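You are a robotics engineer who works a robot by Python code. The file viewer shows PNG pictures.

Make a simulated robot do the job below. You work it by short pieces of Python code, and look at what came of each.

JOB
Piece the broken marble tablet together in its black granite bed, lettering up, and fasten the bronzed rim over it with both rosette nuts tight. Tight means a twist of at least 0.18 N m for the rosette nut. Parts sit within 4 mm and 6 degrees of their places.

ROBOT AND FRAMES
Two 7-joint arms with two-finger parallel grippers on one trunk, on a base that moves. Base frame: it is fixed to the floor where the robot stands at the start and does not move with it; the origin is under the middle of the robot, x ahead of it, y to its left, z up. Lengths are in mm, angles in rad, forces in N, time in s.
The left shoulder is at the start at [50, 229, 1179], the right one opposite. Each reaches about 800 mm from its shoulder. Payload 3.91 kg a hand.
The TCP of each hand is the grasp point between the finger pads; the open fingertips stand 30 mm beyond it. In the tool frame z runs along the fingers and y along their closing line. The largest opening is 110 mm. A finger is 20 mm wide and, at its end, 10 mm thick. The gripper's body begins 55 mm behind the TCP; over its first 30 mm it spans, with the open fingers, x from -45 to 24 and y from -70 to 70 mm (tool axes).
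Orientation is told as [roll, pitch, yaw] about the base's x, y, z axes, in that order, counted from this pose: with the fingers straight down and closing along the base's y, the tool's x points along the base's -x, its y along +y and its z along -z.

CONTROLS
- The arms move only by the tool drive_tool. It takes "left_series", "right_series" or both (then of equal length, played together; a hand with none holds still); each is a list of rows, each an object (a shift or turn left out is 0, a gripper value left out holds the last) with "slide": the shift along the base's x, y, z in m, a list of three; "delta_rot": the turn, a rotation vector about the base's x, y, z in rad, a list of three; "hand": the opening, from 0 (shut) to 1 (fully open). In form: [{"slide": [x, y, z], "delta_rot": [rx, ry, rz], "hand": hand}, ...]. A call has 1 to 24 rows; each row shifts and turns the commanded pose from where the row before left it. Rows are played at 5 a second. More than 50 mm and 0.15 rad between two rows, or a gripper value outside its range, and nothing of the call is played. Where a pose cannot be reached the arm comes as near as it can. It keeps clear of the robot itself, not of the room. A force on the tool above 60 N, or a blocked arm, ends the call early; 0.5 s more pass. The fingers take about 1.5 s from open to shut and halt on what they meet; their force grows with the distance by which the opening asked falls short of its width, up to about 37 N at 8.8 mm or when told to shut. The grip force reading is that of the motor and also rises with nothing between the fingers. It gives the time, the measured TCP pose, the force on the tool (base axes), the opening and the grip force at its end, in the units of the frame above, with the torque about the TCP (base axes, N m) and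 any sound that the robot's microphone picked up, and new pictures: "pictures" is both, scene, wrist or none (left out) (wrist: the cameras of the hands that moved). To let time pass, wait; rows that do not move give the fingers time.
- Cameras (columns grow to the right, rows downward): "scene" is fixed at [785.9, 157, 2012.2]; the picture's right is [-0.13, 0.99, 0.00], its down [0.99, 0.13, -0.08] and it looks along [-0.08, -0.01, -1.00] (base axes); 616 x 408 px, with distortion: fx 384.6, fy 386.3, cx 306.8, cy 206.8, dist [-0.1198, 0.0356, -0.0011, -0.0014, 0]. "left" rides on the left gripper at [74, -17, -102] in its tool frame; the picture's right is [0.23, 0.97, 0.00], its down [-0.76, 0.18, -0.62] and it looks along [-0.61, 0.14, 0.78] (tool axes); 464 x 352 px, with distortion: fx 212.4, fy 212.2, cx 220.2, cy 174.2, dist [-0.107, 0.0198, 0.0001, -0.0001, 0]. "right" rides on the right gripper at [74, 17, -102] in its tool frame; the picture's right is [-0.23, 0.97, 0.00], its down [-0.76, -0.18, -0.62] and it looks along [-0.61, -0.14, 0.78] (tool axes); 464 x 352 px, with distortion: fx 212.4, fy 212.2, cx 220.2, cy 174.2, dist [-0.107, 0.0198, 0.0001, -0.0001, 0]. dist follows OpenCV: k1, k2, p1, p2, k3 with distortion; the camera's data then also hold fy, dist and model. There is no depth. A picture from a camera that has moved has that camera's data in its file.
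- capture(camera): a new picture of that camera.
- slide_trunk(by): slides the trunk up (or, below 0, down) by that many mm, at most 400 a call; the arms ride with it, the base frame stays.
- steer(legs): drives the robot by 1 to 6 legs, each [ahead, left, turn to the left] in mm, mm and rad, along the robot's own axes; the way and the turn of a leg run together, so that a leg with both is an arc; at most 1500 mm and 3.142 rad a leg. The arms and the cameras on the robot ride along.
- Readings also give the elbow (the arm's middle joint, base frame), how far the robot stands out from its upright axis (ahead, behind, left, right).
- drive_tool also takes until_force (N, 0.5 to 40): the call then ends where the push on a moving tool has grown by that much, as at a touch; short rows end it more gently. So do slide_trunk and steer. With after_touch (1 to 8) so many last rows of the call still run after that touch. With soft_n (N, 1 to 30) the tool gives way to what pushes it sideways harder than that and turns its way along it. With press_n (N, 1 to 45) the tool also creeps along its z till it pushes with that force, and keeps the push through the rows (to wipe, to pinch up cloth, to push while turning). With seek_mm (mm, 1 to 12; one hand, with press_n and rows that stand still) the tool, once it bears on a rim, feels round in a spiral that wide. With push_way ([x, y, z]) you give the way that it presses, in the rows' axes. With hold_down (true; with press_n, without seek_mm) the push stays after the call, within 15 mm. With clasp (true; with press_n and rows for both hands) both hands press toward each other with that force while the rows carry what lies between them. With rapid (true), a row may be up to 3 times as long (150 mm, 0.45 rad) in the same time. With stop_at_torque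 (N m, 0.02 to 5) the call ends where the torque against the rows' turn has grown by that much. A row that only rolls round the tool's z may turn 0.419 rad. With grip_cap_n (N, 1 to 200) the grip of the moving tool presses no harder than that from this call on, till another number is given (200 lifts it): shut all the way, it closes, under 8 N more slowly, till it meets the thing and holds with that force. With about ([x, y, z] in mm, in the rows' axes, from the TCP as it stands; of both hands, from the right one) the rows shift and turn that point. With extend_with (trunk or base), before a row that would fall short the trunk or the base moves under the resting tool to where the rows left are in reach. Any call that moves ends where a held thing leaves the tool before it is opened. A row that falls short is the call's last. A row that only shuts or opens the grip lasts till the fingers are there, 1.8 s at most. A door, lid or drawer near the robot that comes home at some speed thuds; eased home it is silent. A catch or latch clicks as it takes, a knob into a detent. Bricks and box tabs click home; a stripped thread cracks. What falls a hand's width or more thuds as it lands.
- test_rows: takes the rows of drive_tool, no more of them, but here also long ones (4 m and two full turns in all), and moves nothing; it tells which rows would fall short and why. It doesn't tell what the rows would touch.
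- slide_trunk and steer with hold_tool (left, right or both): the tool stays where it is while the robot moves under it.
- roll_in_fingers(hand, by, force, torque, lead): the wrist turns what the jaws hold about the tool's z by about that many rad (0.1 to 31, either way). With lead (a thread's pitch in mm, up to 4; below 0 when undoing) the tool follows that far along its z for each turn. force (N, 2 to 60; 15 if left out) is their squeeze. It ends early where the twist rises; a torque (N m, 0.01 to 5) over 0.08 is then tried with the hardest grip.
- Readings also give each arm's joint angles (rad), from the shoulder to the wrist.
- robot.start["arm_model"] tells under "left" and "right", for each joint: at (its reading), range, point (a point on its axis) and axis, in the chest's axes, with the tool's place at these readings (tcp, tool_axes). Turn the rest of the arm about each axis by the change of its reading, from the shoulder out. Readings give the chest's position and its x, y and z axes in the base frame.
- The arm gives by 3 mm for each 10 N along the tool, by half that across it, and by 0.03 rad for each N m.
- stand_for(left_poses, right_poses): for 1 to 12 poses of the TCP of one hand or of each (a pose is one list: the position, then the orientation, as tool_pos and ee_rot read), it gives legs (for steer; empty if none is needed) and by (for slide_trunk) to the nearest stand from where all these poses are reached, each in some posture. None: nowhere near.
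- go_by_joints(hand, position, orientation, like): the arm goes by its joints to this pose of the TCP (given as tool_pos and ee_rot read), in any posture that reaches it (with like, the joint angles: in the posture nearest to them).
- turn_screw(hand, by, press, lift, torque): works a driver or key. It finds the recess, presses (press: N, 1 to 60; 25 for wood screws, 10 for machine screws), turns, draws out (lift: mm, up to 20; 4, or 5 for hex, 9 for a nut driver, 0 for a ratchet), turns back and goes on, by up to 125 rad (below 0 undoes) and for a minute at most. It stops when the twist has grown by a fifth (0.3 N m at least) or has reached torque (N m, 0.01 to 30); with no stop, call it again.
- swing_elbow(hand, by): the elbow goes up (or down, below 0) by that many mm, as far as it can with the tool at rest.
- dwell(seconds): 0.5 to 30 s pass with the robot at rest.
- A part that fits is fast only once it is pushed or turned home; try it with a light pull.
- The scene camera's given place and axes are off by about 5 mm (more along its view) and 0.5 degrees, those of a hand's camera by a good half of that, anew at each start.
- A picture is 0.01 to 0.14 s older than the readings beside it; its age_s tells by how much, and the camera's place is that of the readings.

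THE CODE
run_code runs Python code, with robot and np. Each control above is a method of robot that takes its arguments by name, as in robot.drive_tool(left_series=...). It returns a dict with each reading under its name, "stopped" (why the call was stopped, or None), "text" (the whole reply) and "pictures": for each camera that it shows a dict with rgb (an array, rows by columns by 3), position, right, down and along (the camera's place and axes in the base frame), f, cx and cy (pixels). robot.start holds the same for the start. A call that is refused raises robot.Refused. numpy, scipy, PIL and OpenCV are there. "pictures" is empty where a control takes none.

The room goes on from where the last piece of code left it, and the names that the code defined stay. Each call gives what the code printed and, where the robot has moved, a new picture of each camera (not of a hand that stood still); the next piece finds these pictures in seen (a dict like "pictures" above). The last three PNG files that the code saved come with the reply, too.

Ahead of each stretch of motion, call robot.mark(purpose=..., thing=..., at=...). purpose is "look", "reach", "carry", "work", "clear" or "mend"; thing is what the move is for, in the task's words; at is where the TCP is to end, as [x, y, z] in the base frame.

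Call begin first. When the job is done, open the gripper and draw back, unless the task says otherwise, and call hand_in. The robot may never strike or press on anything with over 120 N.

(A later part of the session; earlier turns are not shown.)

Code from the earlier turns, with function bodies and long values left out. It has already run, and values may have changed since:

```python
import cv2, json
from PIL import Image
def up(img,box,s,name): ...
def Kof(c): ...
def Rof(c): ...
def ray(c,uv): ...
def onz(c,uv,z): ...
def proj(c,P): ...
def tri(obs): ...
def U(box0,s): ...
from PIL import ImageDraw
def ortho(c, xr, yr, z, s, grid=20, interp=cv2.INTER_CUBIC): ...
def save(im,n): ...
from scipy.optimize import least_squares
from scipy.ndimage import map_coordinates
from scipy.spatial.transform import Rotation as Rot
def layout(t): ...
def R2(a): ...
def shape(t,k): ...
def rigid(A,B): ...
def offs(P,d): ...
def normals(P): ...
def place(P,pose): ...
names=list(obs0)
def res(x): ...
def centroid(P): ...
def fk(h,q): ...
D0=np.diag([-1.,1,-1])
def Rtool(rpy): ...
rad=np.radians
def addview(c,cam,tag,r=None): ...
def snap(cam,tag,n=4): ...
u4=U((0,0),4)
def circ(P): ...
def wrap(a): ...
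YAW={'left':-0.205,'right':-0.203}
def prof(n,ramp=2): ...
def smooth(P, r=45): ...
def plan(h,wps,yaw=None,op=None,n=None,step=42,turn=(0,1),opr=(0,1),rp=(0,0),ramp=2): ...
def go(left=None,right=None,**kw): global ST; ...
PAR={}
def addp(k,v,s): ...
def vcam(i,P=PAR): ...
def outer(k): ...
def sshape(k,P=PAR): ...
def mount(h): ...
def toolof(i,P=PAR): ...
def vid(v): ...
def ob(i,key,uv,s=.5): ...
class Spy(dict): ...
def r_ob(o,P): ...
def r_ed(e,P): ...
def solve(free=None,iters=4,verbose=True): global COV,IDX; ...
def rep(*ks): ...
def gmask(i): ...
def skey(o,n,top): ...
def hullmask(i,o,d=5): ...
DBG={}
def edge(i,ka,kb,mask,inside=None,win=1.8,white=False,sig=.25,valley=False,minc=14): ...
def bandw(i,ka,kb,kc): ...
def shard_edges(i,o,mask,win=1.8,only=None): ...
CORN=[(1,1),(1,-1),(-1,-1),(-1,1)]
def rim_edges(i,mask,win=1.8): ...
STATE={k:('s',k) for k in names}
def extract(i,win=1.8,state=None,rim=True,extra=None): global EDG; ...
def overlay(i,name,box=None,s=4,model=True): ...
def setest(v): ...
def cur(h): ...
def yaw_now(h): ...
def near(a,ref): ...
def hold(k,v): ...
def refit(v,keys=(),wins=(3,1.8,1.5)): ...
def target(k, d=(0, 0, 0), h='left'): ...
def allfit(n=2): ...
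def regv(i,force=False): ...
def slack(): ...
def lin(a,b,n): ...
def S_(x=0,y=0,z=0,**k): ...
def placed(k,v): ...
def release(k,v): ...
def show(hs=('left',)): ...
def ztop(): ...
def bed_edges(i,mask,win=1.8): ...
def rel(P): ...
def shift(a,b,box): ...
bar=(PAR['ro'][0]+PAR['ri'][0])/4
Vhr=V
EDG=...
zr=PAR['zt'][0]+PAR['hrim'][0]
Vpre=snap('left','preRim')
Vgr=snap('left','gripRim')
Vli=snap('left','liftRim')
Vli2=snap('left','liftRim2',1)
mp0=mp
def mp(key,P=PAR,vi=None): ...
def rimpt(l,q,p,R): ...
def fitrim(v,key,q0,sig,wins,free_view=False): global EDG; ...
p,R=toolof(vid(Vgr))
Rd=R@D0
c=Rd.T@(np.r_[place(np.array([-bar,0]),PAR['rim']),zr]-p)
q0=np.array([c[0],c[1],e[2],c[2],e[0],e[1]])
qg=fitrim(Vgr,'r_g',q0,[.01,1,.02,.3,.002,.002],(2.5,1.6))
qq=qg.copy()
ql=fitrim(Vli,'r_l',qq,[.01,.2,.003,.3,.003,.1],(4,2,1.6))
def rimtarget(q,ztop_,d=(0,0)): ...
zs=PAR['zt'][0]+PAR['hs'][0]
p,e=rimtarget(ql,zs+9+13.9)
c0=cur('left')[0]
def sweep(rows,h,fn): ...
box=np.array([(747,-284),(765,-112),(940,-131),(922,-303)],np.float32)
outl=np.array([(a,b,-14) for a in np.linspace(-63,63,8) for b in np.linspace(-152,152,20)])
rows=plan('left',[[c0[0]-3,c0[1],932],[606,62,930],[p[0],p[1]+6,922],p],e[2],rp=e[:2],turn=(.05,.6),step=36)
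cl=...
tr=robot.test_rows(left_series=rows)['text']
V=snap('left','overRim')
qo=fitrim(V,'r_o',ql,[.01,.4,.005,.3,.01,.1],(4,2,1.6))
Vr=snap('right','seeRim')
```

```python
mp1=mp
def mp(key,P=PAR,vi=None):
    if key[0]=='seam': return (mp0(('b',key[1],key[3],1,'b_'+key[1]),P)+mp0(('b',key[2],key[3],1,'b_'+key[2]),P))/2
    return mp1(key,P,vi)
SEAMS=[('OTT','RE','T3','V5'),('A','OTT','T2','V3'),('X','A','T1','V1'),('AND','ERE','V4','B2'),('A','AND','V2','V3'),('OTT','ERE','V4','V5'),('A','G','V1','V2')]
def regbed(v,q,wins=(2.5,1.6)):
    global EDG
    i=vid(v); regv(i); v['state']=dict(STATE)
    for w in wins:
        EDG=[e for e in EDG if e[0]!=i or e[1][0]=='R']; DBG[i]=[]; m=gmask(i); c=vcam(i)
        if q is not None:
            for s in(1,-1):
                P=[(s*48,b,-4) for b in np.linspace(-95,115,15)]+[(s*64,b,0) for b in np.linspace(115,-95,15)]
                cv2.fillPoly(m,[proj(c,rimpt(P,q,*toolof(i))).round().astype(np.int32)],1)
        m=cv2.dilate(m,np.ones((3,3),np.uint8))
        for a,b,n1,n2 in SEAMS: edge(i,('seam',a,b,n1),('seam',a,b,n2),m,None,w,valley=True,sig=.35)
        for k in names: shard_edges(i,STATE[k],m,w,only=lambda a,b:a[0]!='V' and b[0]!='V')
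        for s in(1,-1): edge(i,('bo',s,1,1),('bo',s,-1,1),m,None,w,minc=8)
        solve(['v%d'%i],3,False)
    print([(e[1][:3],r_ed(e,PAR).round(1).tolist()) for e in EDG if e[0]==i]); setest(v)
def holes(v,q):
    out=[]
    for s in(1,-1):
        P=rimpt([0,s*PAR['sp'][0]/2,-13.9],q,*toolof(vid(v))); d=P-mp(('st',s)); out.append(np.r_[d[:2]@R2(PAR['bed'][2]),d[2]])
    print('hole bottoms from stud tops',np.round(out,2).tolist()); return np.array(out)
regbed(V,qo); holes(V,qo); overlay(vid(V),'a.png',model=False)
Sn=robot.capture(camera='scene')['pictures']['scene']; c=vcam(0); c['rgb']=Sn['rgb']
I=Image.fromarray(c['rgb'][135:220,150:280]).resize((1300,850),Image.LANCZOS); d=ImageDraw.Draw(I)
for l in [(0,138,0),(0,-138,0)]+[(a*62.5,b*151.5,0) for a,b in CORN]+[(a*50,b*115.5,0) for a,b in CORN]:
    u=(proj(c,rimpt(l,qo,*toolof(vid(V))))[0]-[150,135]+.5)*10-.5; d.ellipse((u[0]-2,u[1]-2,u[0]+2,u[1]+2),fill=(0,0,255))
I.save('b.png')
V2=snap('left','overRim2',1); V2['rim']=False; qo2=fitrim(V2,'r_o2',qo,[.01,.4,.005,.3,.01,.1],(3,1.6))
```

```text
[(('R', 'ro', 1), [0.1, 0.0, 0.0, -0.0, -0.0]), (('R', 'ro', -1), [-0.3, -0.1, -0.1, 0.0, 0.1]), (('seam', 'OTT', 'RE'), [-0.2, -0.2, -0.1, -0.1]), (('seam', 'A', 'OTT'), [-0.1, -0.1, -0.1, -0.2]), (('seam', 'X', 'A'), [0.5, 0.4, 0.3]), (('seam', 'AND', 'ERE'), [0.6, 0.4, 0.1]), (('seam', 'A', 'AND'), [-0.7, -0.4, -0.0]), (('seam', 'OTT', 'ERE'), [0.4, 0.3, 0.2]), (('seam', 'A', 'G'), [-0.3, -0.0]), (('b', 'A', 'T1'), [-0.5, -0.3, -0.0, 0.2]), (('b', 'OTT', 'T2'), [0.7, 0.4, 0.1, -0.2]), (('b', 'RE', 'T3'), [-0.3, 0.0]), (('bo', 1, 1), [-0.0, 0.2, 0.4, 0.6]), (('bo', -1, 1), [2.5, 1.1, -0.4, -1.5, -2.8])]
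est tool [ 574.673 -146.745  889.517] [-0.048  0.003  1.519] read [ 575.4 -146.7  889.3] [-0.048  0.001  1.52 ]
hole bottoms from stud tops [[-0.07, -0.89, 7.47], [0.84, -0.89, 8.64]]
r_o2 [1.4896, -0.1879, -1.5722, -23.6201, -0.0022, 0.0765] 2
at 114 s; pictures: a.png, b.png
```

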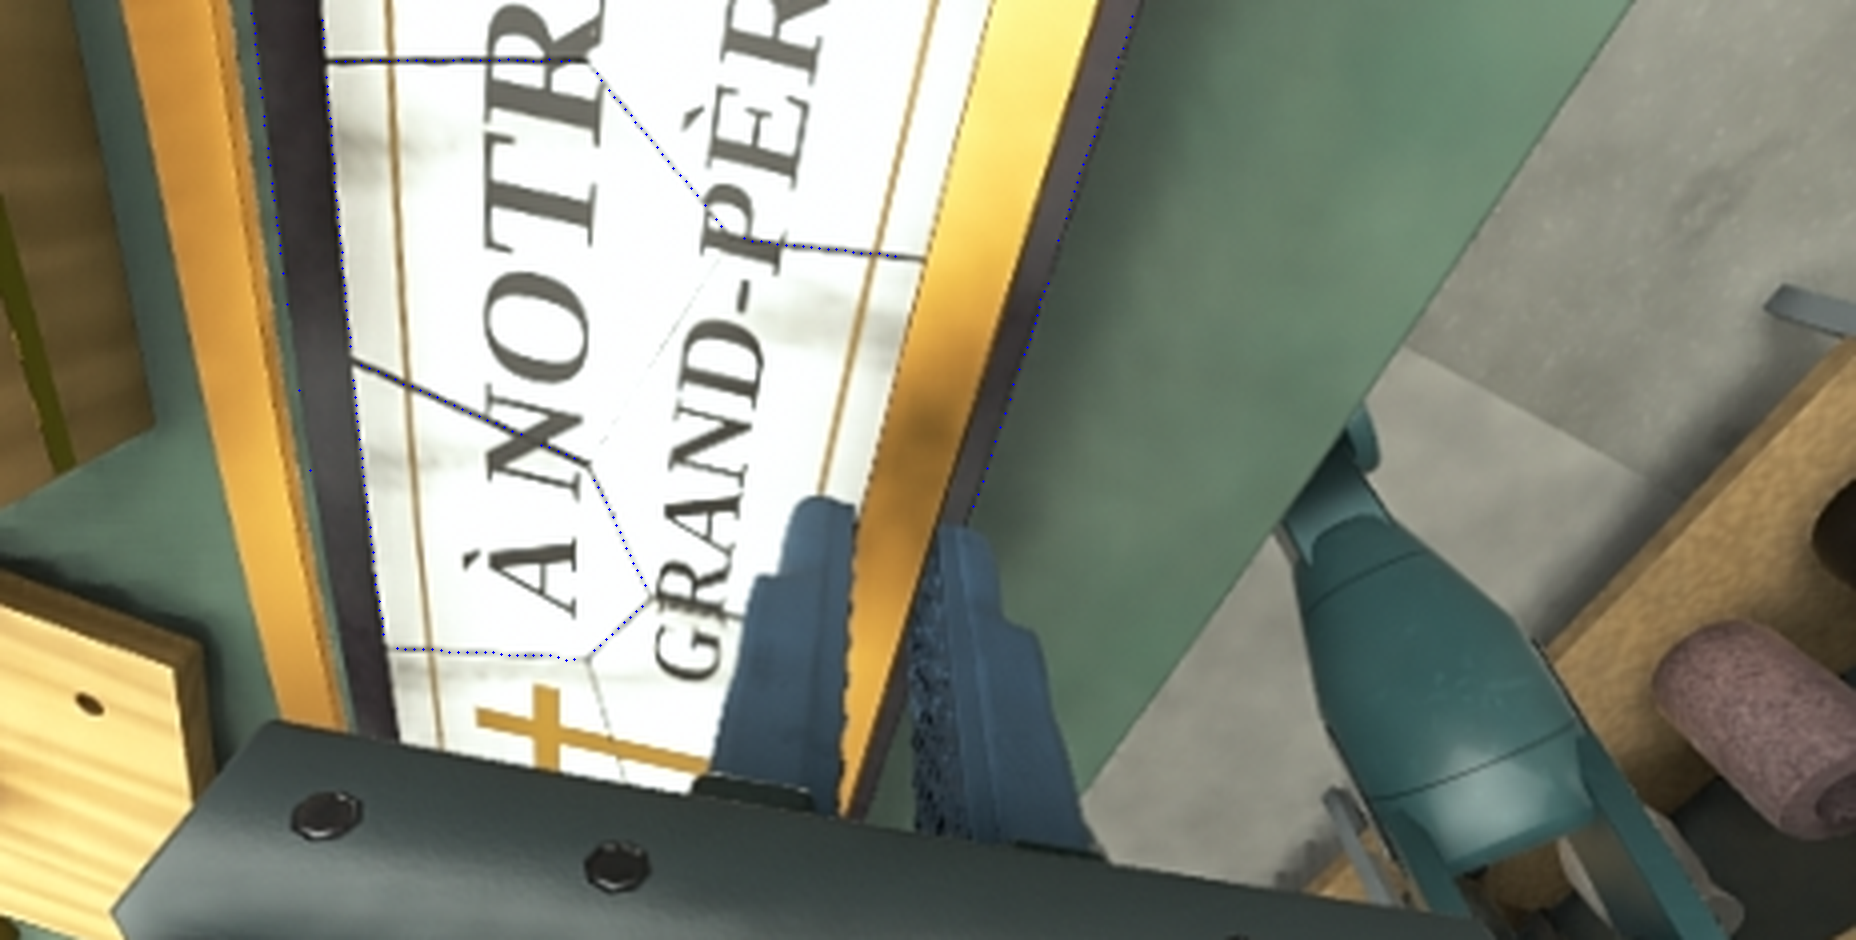

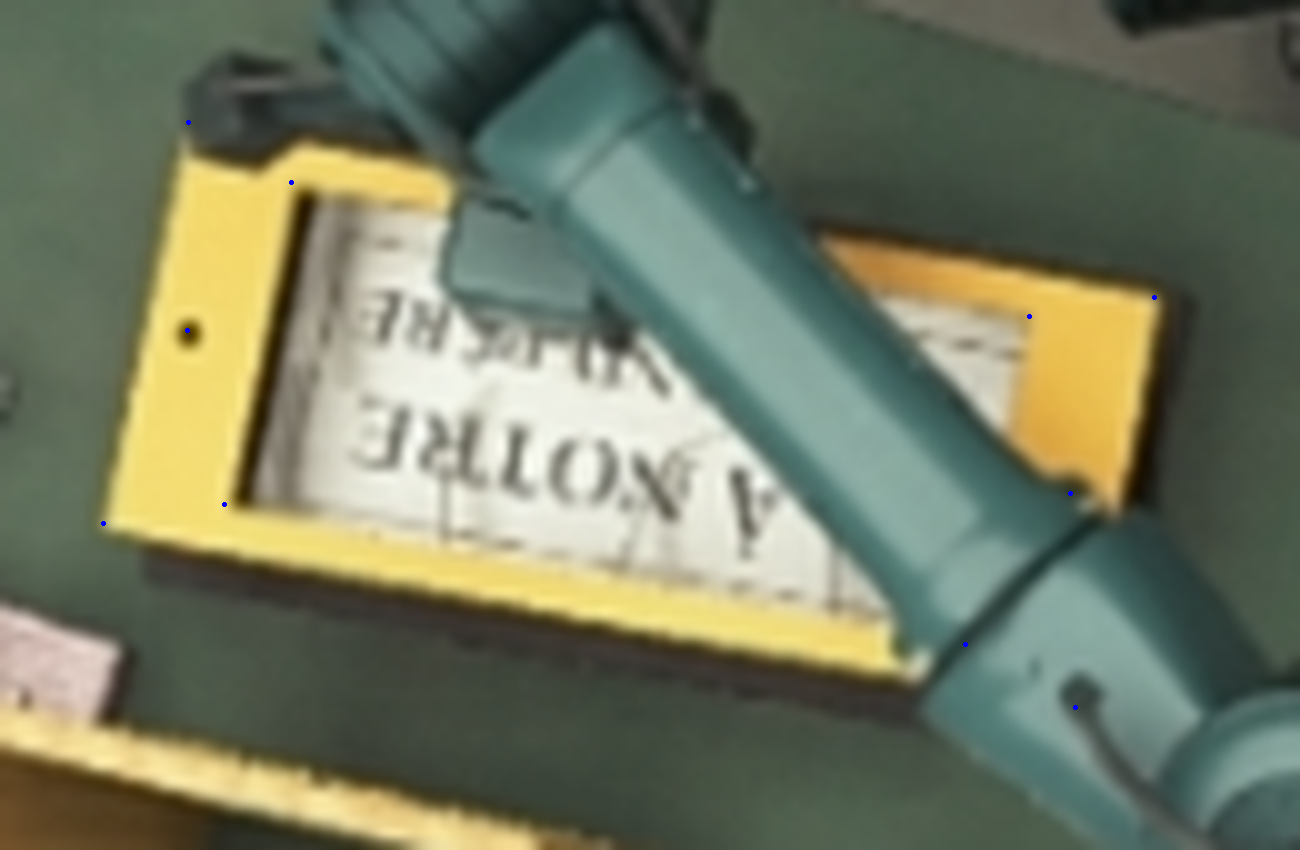

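```python
go(left=[S_(-.45,.8,-3,delta_rot=[0.002,0,-.003]),S_(0,0,-2.5),{}])
V=snap('left','nearRim',2); V['rim']=False; qn=fitrim(V,'r_n',qo,[.01,.4,.005,.3,.01,.1],(3,1.6)); regbed(V,qn); h=holes(V,qn)
d=-h[:,:2].mean(0)@R2(PAR['bed'][2]).T; dy=(h[0,0]-h[1,0])/276; print(d,dy)
assert np.abs(h[:,:2]).max()<2.2
tot=cur('left')[0][2]-862.2
go(left=[S_(d[0],d[1],-.7,delta_rot=[0,0,float(dy)]),S_(0,0,-1.5),S_(0,0,-2),S_(0,0,-2.8)]+[S_(0,0,-(tot-9)/3)]*3+[S_(0,0,-2),{},{}],until_force=5)
V=snap('left','onRim',2); V['rim']=False; qn=fitrim(V,'r_d',qn,[.01,.4,.005,.3,.03,.1],(4,2,1.6)); regbed(V,qn); h=holes(V,qn); overlay(vid(V),'a.png',model=False)
Sn=robot.capture(camera='scene')['pictures']['scene']; up(Sn['rgb'],(150,135,280,220),10,'b.png')
```

```text
t 115.0 stopped None
  left tool_pos=[573.8, -146.1, 882.1] ee_rot=[-0.049, -0.001, 1.513] contact_force=[0.2, 0.3, -3.8] mean force=None ft_torque=[0.03, 0.19, -0.02] grip_width=12.6 grasp_force=37.0 joint angles=[1.19, 0.169, -1.52, 1.73, -1.984, 1.642, 0.62] elbow=[739.2, 100.0, 1066.7]
r_n [1.4896, -0.1825, -1.5722, -23.6195, -0.0022, 0.0766] 2
[(('R', 'ro', 1), [0.0, 0.0, 0.0, -0.0, -0.0]), (('R', 'ro', -1), [-0.0, -0.0, -0.0, 0.0, 0.0]), (('seam', 'OTT', 'RE'), [-0.4, -0.2, 0.0, 0.2]), (('seam', 'A', 'OTT'), [0.3, 0.2, 0.1, 0.0]), (('seam', 'X', 'A'), [0.4, 0.3, 0.1]), (('seam', 'AND', 'ERE'), [-0.1, -0.1, -0.1]), (('seam', 'A', 'AND'), [-0.4, -0.3, -0.2]), (('seam', 'OTT', 'ERE'), [0.5, 0.2, 0.0]), (('seam', 'A', 'G'), [0.3, 0.4]), (('b', 'A', 'T1'), [-0.1, 0.1, 0.2, 0.4]), (('b', 'OTT', 'T2'), [0.8, 0.5, 0.1, -0.3]), (('b', 'RE', 'T3'), [-0.0, 0.2]), (('bo', -1, 1), [2.2, 0.9, -0.4, -1.7, -3.0])]
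est tool [ 574.211 -146.536  883.092] [-0.049 -0.001  1.511] read [ 573.8 -146.1  882.1] [-0.049 -0.001  1.513]
hole bottoms from stud tops [[0.6, -1.01, 1.54], [-0.64, -1.01, 1.8]]
[0.077 1.004] 0.004468638565173893
t 117.1 stopped None
  left tool_pos=[574.2, -145.1, 862.3] ee_rot=[-0.054, -0.003, 1.52] contact_force=[-0.9, -1.7, -3.1] mean force=[0.56, -0.86, -3.17] ft_torque=[0.02, 0.19, -0.04] grip_width=12.6 grasp_force=36.5 joint angles=[1.162, 0.169, -1.55, 1.707, -2.019, 1.609, 0.62] elbow=[734.5, 102.6, 1057.2]
r_d [1.4896, -0.1106, -1.5733, -23.6118, -0.0003, 0.0764] 2
[(('R', 'ro', 1), [-0.0, -0.0, -0.0, -0.0, 0.0]), (('R', 'ro', -1), [-0.0, -0.0, 0.0, 0.0, 0.0]), (('seam', 'OTT', 'RE'), [-0.1, 0.0, 0.2, 0.3]), (('seam', 'A', 'OTT'), [0.0, -0.1, -0.1, -0.2]), (('seam', 'AND', 'ERE'), [0.3, 0.3, 0.4]), (('seam', 'A', 'AND'), [0.0, -0.1, -0.2]), (('seam', 'OTT', 'ERE'), [0.6, 0.4, 0.3, 0.2]), (('seam', 'A', 'G'), [0.2, 0.3]), (('bo', -1, 1), [2.0, 1.1, 0.1, -1.6, -3.0])]
est tool [ 573.726 -145.445  862.473] [-0.053 -0.002  1.518] read [ 574.2 -145.1  862.3] [-0.054 -0.003  1.52 ]
hole bottoms from stud tops [[-0.65, 0.42, -18.52], [-0.34, 0.42, -18.91]]
at 117 s; pictures: scene, left, a.png, b.png
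```

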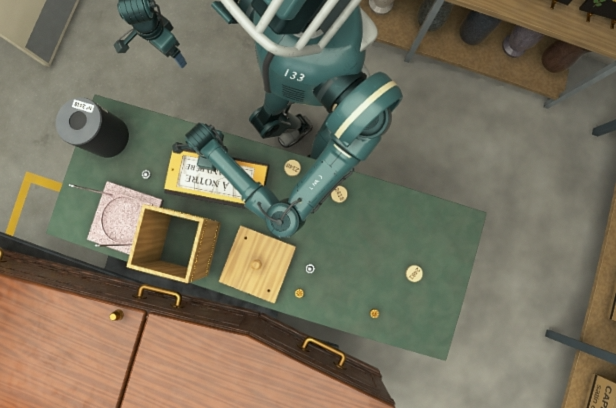

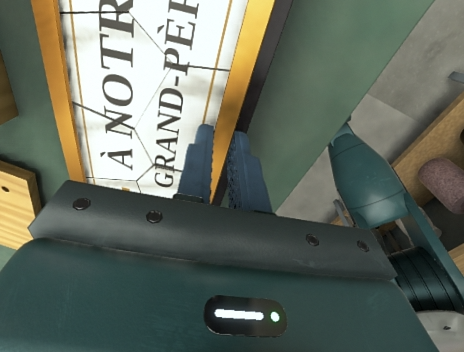

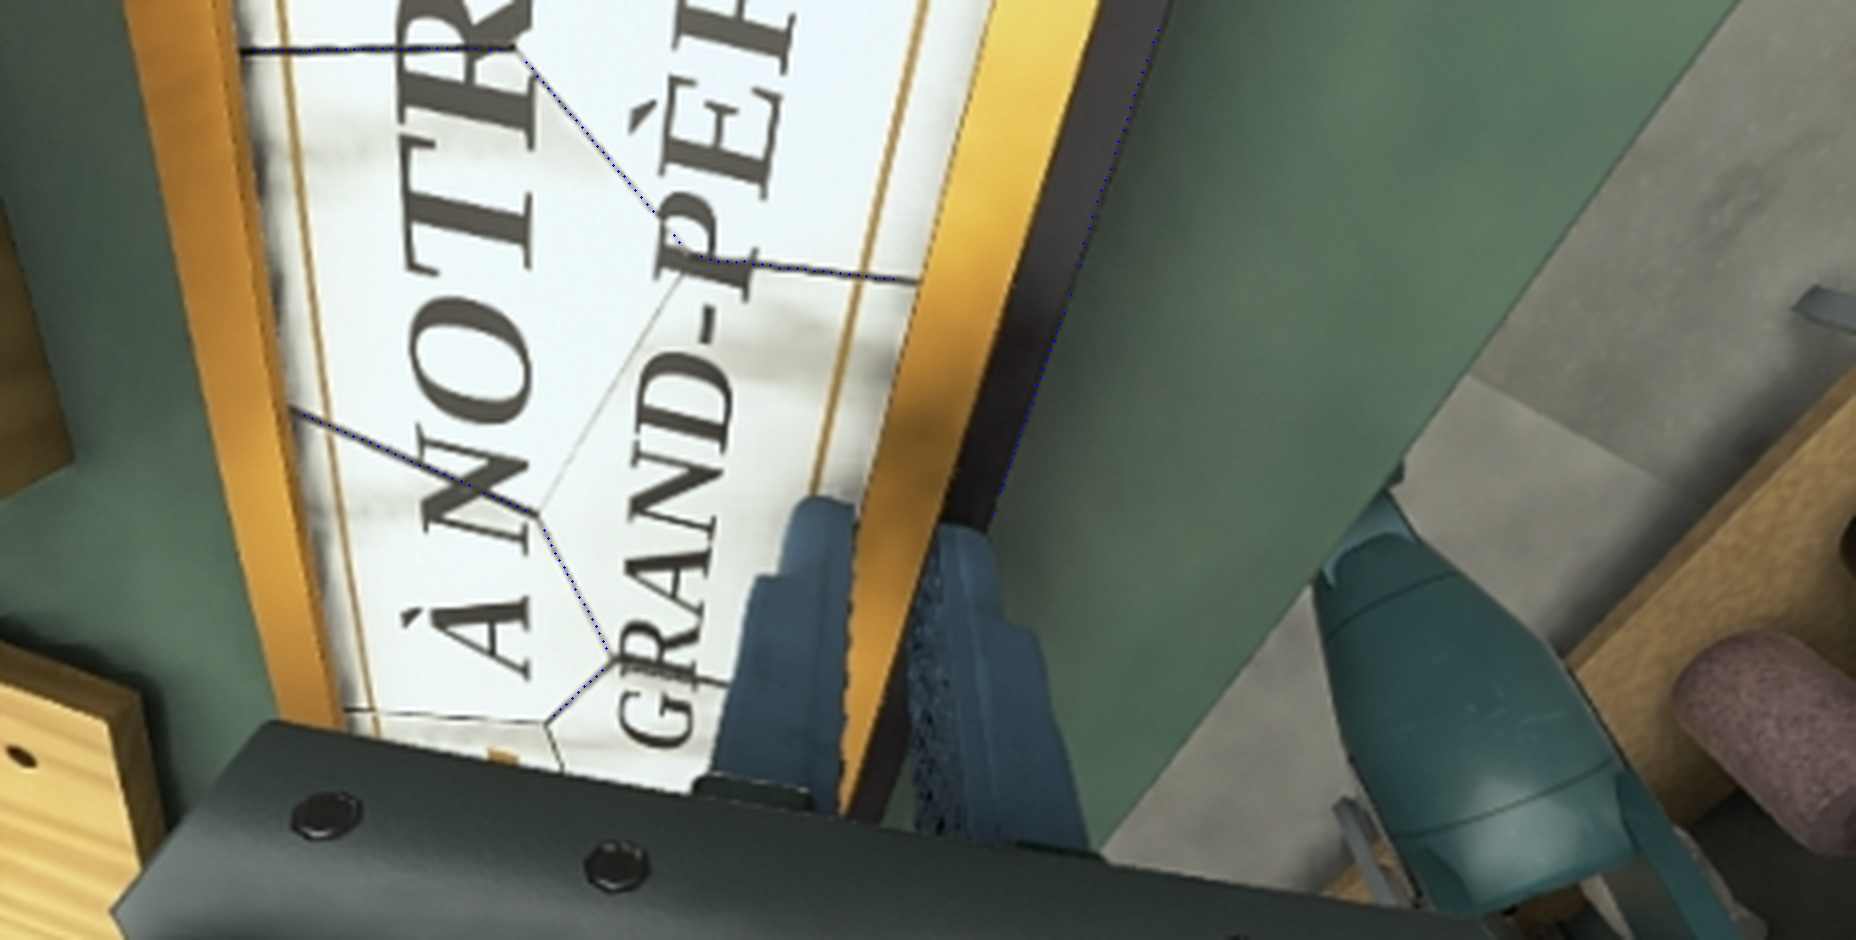

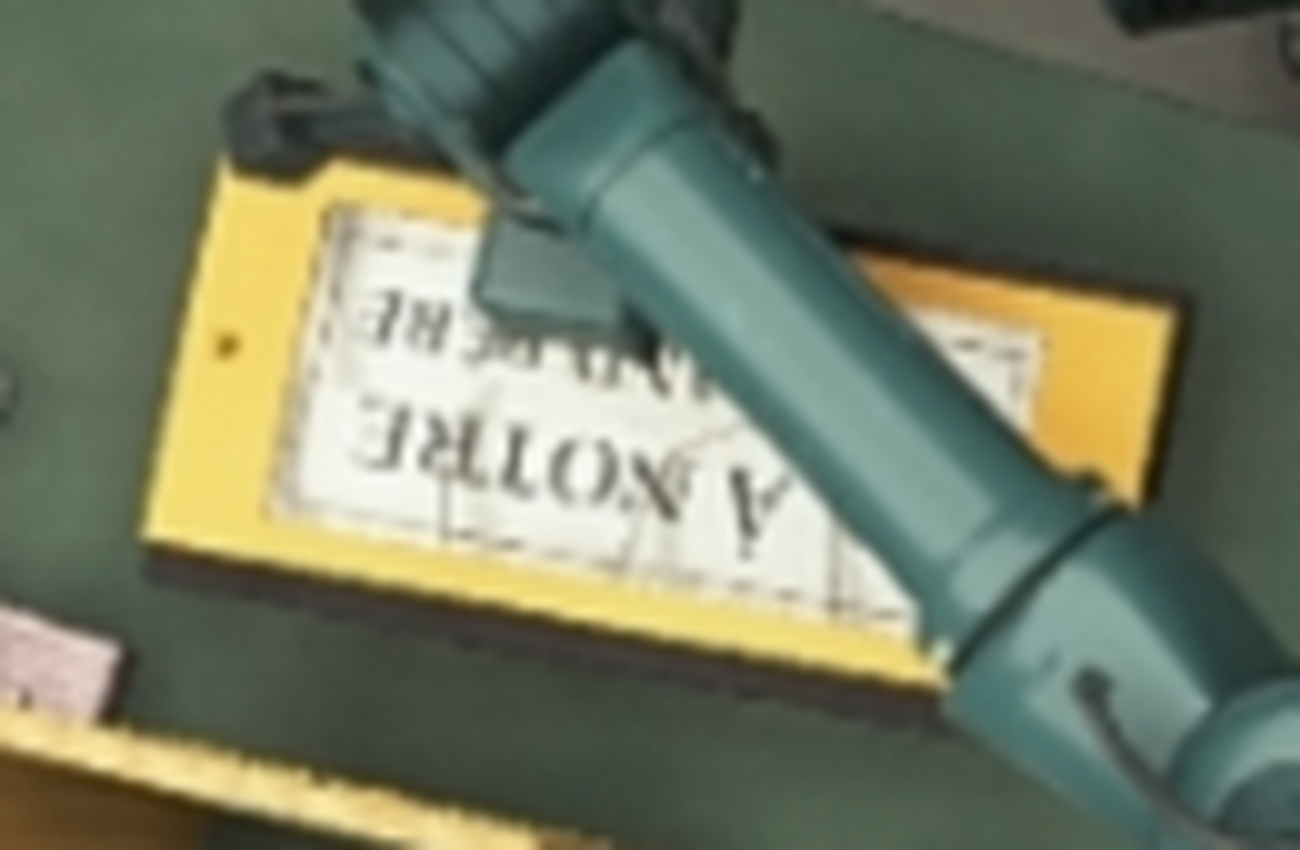

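```python
robot.mark(purpose='clear',thing='bronzed rim',at=[574,-145,915])
go(left=[{'hand':22/110}])
V=snap('left','relRim',2); V['rim']=False; qq=qn.copy(); qq[3]-=5; qq[5]-=.023
qs=fitrim(V,'r_s',qq,[.01,1.5,.01,3,.002,.002],(4,2,1.6)); regbed(V,qs); holes(V,qs); overlay(vid(V),'a.png',model=False)
c0=cur('left')[0]; g=PAR['nut2'][:2].copy()
robot.mark(purpose='reach',thing='first rosette nut',at=[float(g[0]),float(g[1]),833.5])
rows=plan('left',[[c0[0],c0[1],922],[635,-30,925],[g[0]-8,g[1]-10,915],[*g,872]],rad(120),op=48,opr=(.12,1),turn=(.1,.95),step=46); tr=robot.test_rows(left_series=rows)['text']; print(len(rows),tr); assert tr.startswith('every')
go(left=(rows+[{},{}])[:24])
Vn=snap('left','hovNut2'); Vn['rim']=False; regv(vid(Vn)); setest(Vn)
up(Vn['rgb'],(150,60,310,180),10,'b.png')
Sn=robot.capture(camera='scene')['pictures']['scene']; c=vcam(0); c['rgb']=Sn['rgb']; save(np.rot90(ortho(c,(530,740),(-330,40),834,4,grid=0),2).copy(),'c.png')
```

```text
t 117.7 stopped None
  left tool_pos=[574.3, -145.2, 862.1] ee_rot=[-0.053, -0.004, 1.517] contact_force=[-0.2, 0.8, 0.6] mean force=[-0.12, -0.18, -1.54] ft_torque=[0.0, -0.01, 0.02] grip_width=21.6 grasp_force=0.1 joint angles=[1.161, 0.169, -1.55, 1.705, -2.018, 1.609, 0.618] elbow=[734.5, 102.6, 1057.2]
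r_s [1.4896, 0.4784, -1.5748, -27.3403, -0.0009, 0.0534] 2
[(('R', 'ro', 1), [0.3, 0.1, 0.0, -0.1, -0.3]), (('R', 'ro', -1), [-0.3, -0.1, -0.0, 0.1, 0.2]), (('seam', 'OTT', 'RE'), [0.0, 0.2, 0.3]), (('seam', 'A', 'OTT'), [-0.3, -0.4, -0.6]), (('seam', 'AND', 'ERE'), [0.3, 0.3, 0.2]), (('seam', 'A', 'AND'), [-0.1, -0.2, -0.4]), (('seam', 'OTT', 'ERE'), [0.2, 0.1, -0.0, -0.1]), (('seam', 'A', 'G'), [-0.6, -0.6])]
est tool [ 574.06  -145.478  861.978] [-0.052 -0.002  1.518] read [ 574.3 -145.2  862.1] [-0.053 -0.004  1.517]
hole bottoms from stud tops [[-0.19, 0.35, -21.47], [-0.3, 0.35, -21.94]]
19 every row is in reach
t 122.2 stopped None
  left tool_pos=[983.3, 395.9, 874.5] ee_rot=[0.004, 0.006, 2.096] contact_force=[-0.6, -0.7, -0.3] mean force=[0.41, 0.2, 0.0] ft_torque=[-0.02, 0.01, 0.01] grip_width=47.7 grasp_force=0.0 joint angles=[0.93, 1.569, -1.332, 1.269, -1.44, 1.187, -0.661] elbow=[718.7, 483.7, 1172.1]
est tool [982.987 395.548 873.437] [0.004 0.006 2.096] read [983.3 395.9 874.5] [0.004 0.006 2.096]
at 122 s; pictures: scene, left, a.png, b.png, c.png
```

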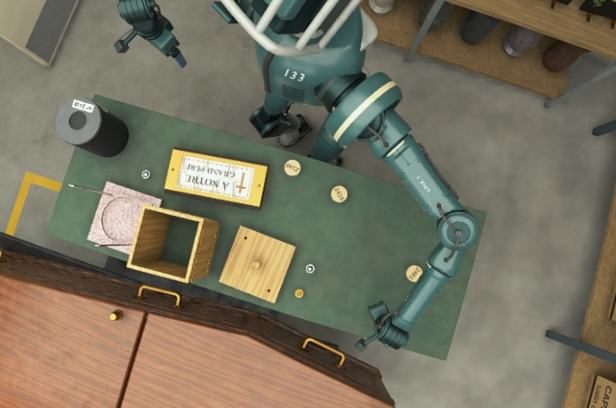

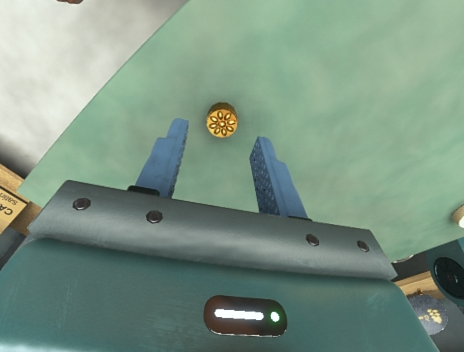

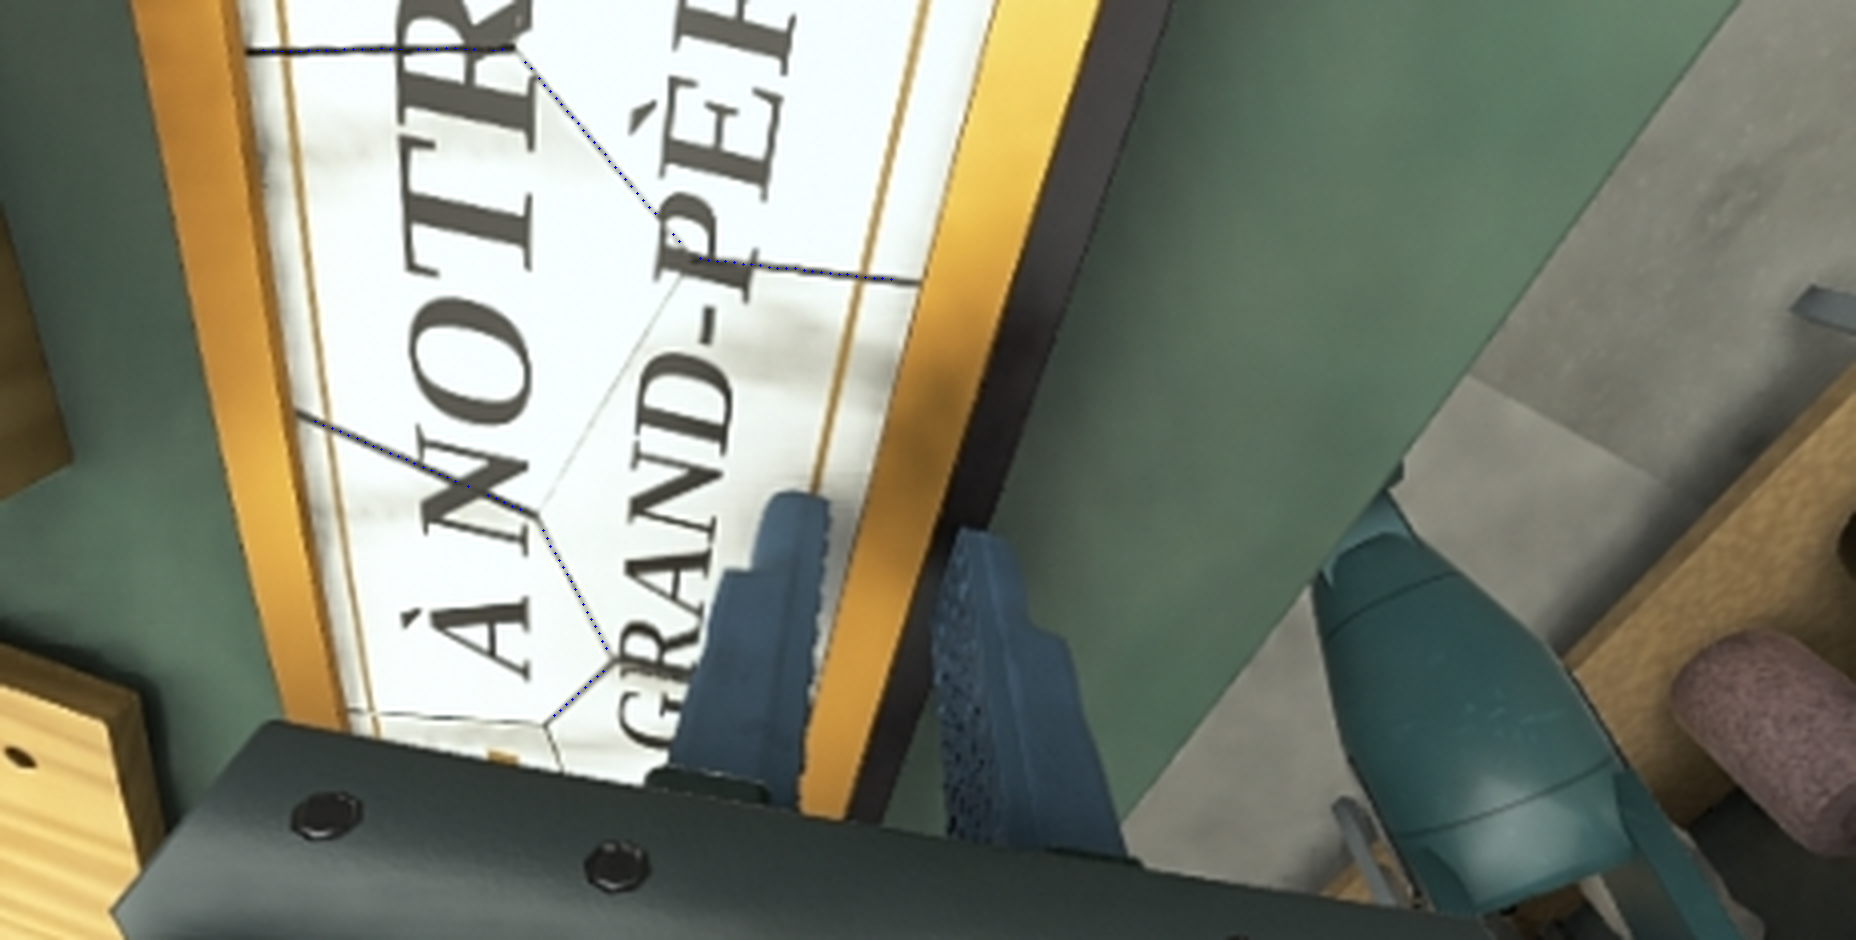

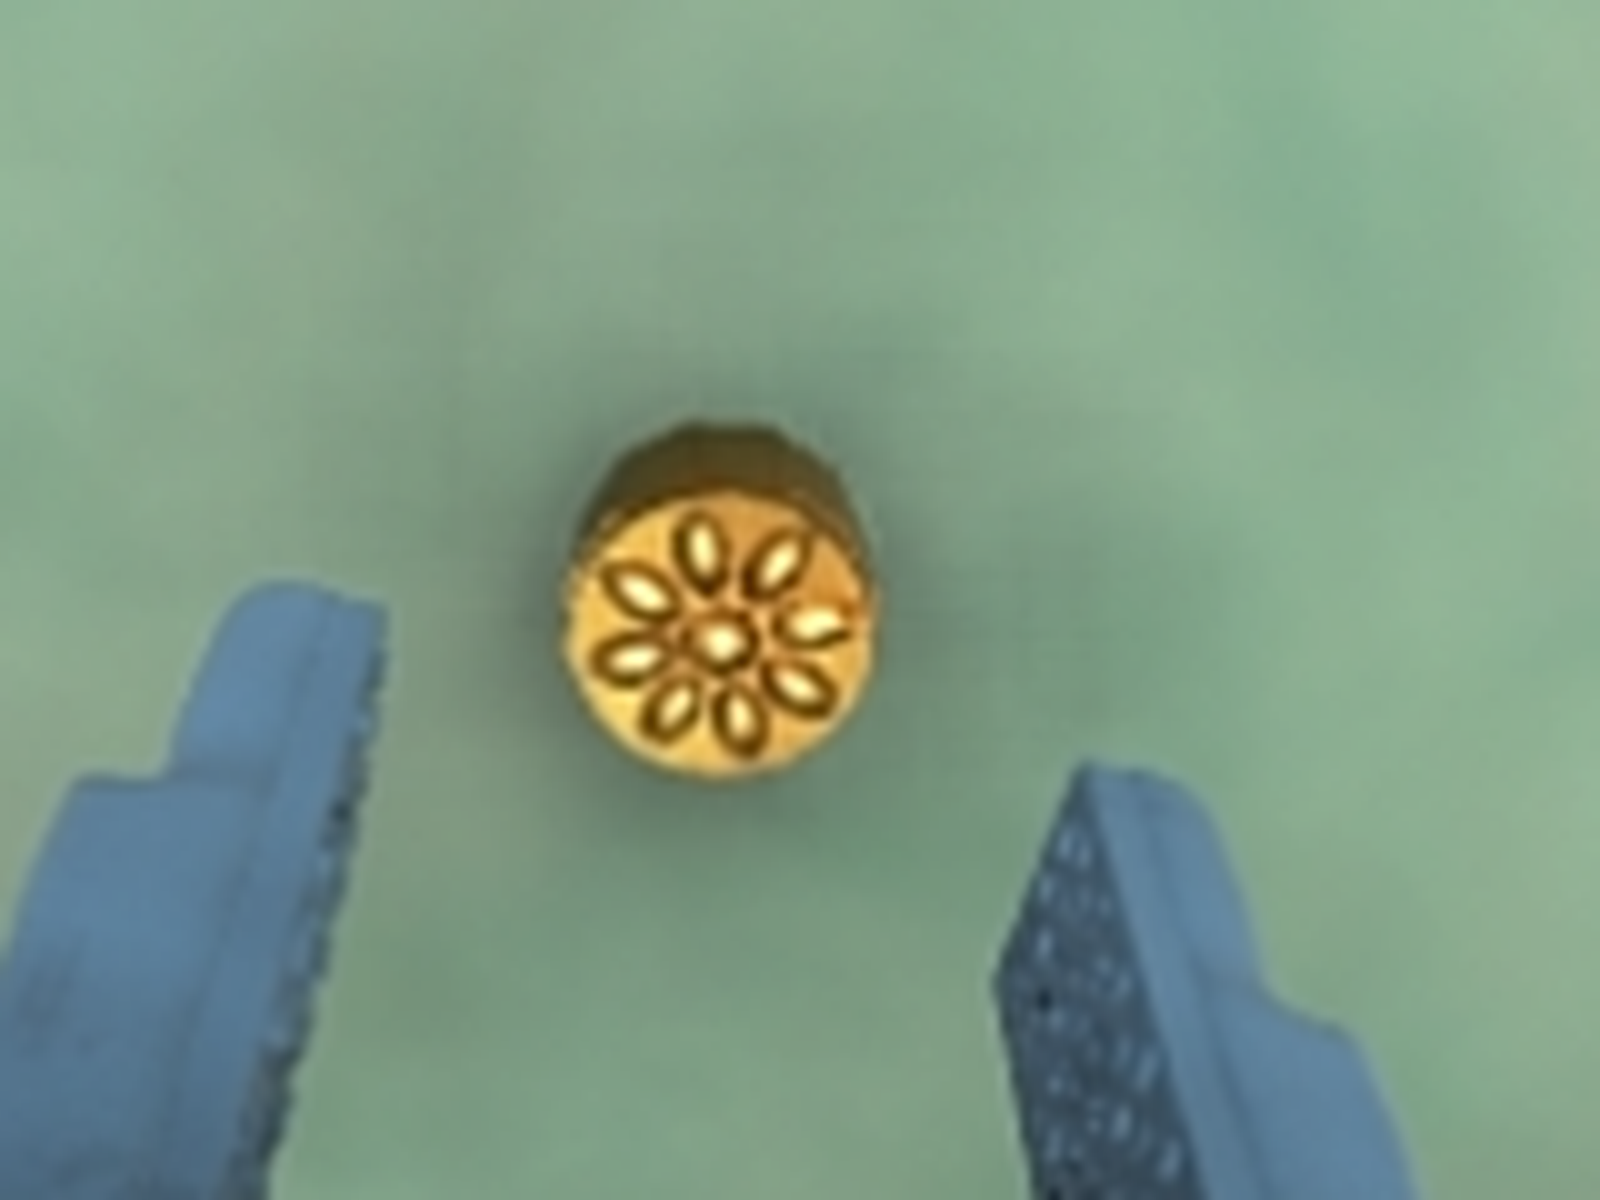

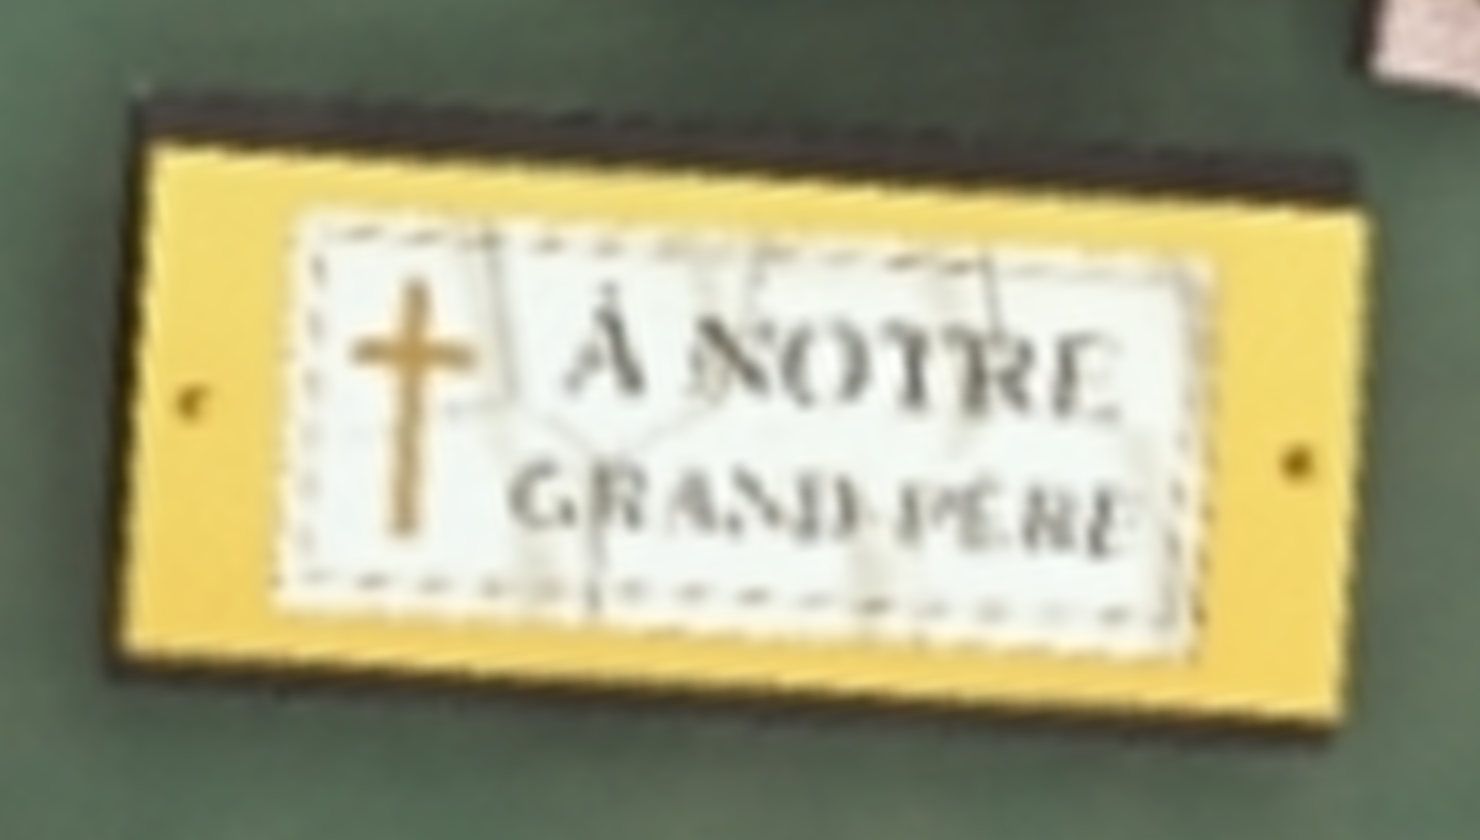

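```python
u10=U((150,60),10); c=vcam(vid(Vn)); zt=PAR['zt'][0]
B=onz(c,[u10(617,461),u10(686,422),u10(772,427),u10(838,478)],zt); print(B)
top=[u10(563,630),u10(610,740),u10(715,781),u10(830,738),u10(882,620),u10(835,525),u10(725,483),u10(620,520)]
for z in(810,812,814): print(z,circ(onz(c,top,z)),onz(c,[u10(720,641)],z+1.5))
cc,_=circ(onz(c,top,812)); print(np.degrees(np.arctan2(B[:,1]-cc[1],B[:,0]-cc[0])),np.linalg.norm(B[:,:2]-cc,axis=1),PAR['nut2'])
# how far the hand camera stands out from the tool axis
cs=vcam(0); 
for z in(980,1000): print(onz(cs,[U((150,135),10)(187,100),U((150,135),10)(230,58),U((150,135),10)(190,145)],z)[:,:2]-[569.8,-146.7])
```

```text
[[994.242 394.283 798.708]
 [992.316 387.723 798.708]
 [986.742 383.004 798.708]
 [979.471 382.281 798.708]]
810 (array([979.986, 396.264]), np.float64(13.519220060212383)) [[980.428 396.079 811.5  ]]
812 (array([980.644, 395.607]), np.float64(13.356275850839591)) [[981.086 395.418 813.5  ]]
814 (array([981.302, 394.95 ]), np.float64(13.193331641489948)) [[981.744 394.757 815.5  ]]
[ -5.56  -34.036 -64.179 -95.031] [13.663 14.085 14.001 13.377] [981.304 395.086 813.904]
[[   8.306 -105.735]
 [  -4.795  -95.678]
 [  20.653 -102.699]]
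[[ 12.34  -97.689]
 [ -0.505 -87.828]
 [ 24.447 -94.712]]
at 122 s; pictures: none, as the robot has not moved
```

```python
g=np.array([980.9,395.4]); y=rad(130.3)
go(left=plan('left',[[*g,855],[*g,zt+35.2]],y,step=20,op=38,rp=(.001,.002),turn=(0,.8))+[{}])
Vp=snap('left','preNut2'); Vp['rim']=False; regv(vid(Vp)); setest(Vp)
def nutfit(v,guess,ztop_,zbot,R0=13.45,name=None):
    # fit the outline of an upright round nut against the table
    i=vid(v); c=vcam(i); img=c['rgb'].astype(float); gr=img[...,1]*.5+img[...,2]*.5-img[...,0]*1.0+.25*(img[...,2]-img[...,1])
    ctr=np.array(guess,float)
    for it in range(3):
        tc=np.arctan2(*(c['position'][:2]-ctr)[::-1]); P=[];UV=[]
        for a in np.radians(np.r_[np.arange(-60,61,5),np.arange(115,246,5)]):
            z=zbot if np.cos(a)>0 else ztop_; r=np.arange(R0-3,R0+3,.05); dvec=np.array([np.cos(a+tc),np.sin(a+tc)])
            uv=proj(c,np.c_[ctr+r[:,None]*dvec,np.full(len(r),z)]); pr=map_coordinates(img[...,2]/(img[...,0]+20),[uv[:,1],uv[:,0]],order=1)
            j=np.argmax(pr[16:]-pr[:-16])+8; P.append(ctr+r[j]*dvec); UV.append(uv[j])
        P=np.array(P); s=least_squares(lambda x:np.linalg.norm(P-x[:2],axis=1)-x[2],np.r_[ctr,R0],loss='soft_l1',f_scale=.25); ctr=s.x[:2]
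    if name:
        u0=proj(c,[*ctr,ztop_])[0].astype(int)-[50,45]; I=Image.fromarray(c['rgb'][u0[1]:u0[1]+85,u0[0]:u0[0]+100]).resize((1000,850),Image.LANCZOS); d=ImageDraw.Draw(I)
        for u in (np.array(UV+[proj(c,[*ctr,ztop_+1.5])[0]])-u0+.5)*10-.5: d.ellipse((u[0]-2,u[1]-2,u[0]+2,u[1]+2),fill=(255,0,0))
        I.save(name)
    p,R=toolof(i); l=(R@D0).T@(np.r_[ctr,zbot]-p); print('nut',s.x,'sd',np.std(s.fun).round(2),'bottom centre in tool',l); return ctr,l
ctr,l=nutfit(Vp,g,zt+13.3,zt,name='a.png')
d=R2(YAW['left'])@[l[0],0]
go(left=([S_(d[0],d[1],0),{}] if abs(l[0])>.45 else [])+[{'hand':0}])
Vgn=snap('left','gripNut2'); Vgn['rim']=False; regv(vid(Vgn)); setest(Vgn); ctr,ln=nutfit(Vgn,ctr,zt+13.3,zt,name='b.png')
```

```text
t 123.0 stopped None
  left tool_pos=[979.5, 395.7, 832.3] ee_rot=[0.002, -0.003, 2.275] contact_force=[0.2, 0.1, 0.4] mean force=None ft_torque=[0.0, 0.0, -0.01] grip_width=37.6 grasp_force=0.0 joint angles=[0.866, 1.513, -1.372, 1.218, -1.421, 1.089, -0.492] elbow=[727.0, 476.2, 1159.8]
est tool [979.966 395.284 832.006] [ 0.002 -0.002  2.275] read [979.5 395.7 832.3] [ 0.002 -0.003  2.275]
nut [980.926 395.832  13.299] sd 0.47 bottom centre in tool [ -0.272  -1.154 -33.295]
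t 123.8 stopped None
  left tool_pos=[978.4, 396.6, 833.9] ee_rot=[-0.004, 0.003, 2.277] contact_force=[-0.6, 0.0, 1.8] mean force=[0.22, -0.29, 0.6] ft_torque=[-0.01, -0.04, -0.02] grip_width=23.7 grasp_force=37.3 joint angles=[0.866, 1.52, -1.372, 1.23, -1.426, 1.079, -0.482] elbow=[725.6, 477.1, 1160.2]
est tool [978.751 396.607 833.928] [-0.004  0.004  2.276] read [978.4 396.6 833.9] [-0.004  0.003  2.277]
nut [978.754 396.402  13.333] sd 0.65 bottom centre in tool [ -0.034   0.257 -35.219]
at 124 s; pictures: scene, left, a.png, b.png
```

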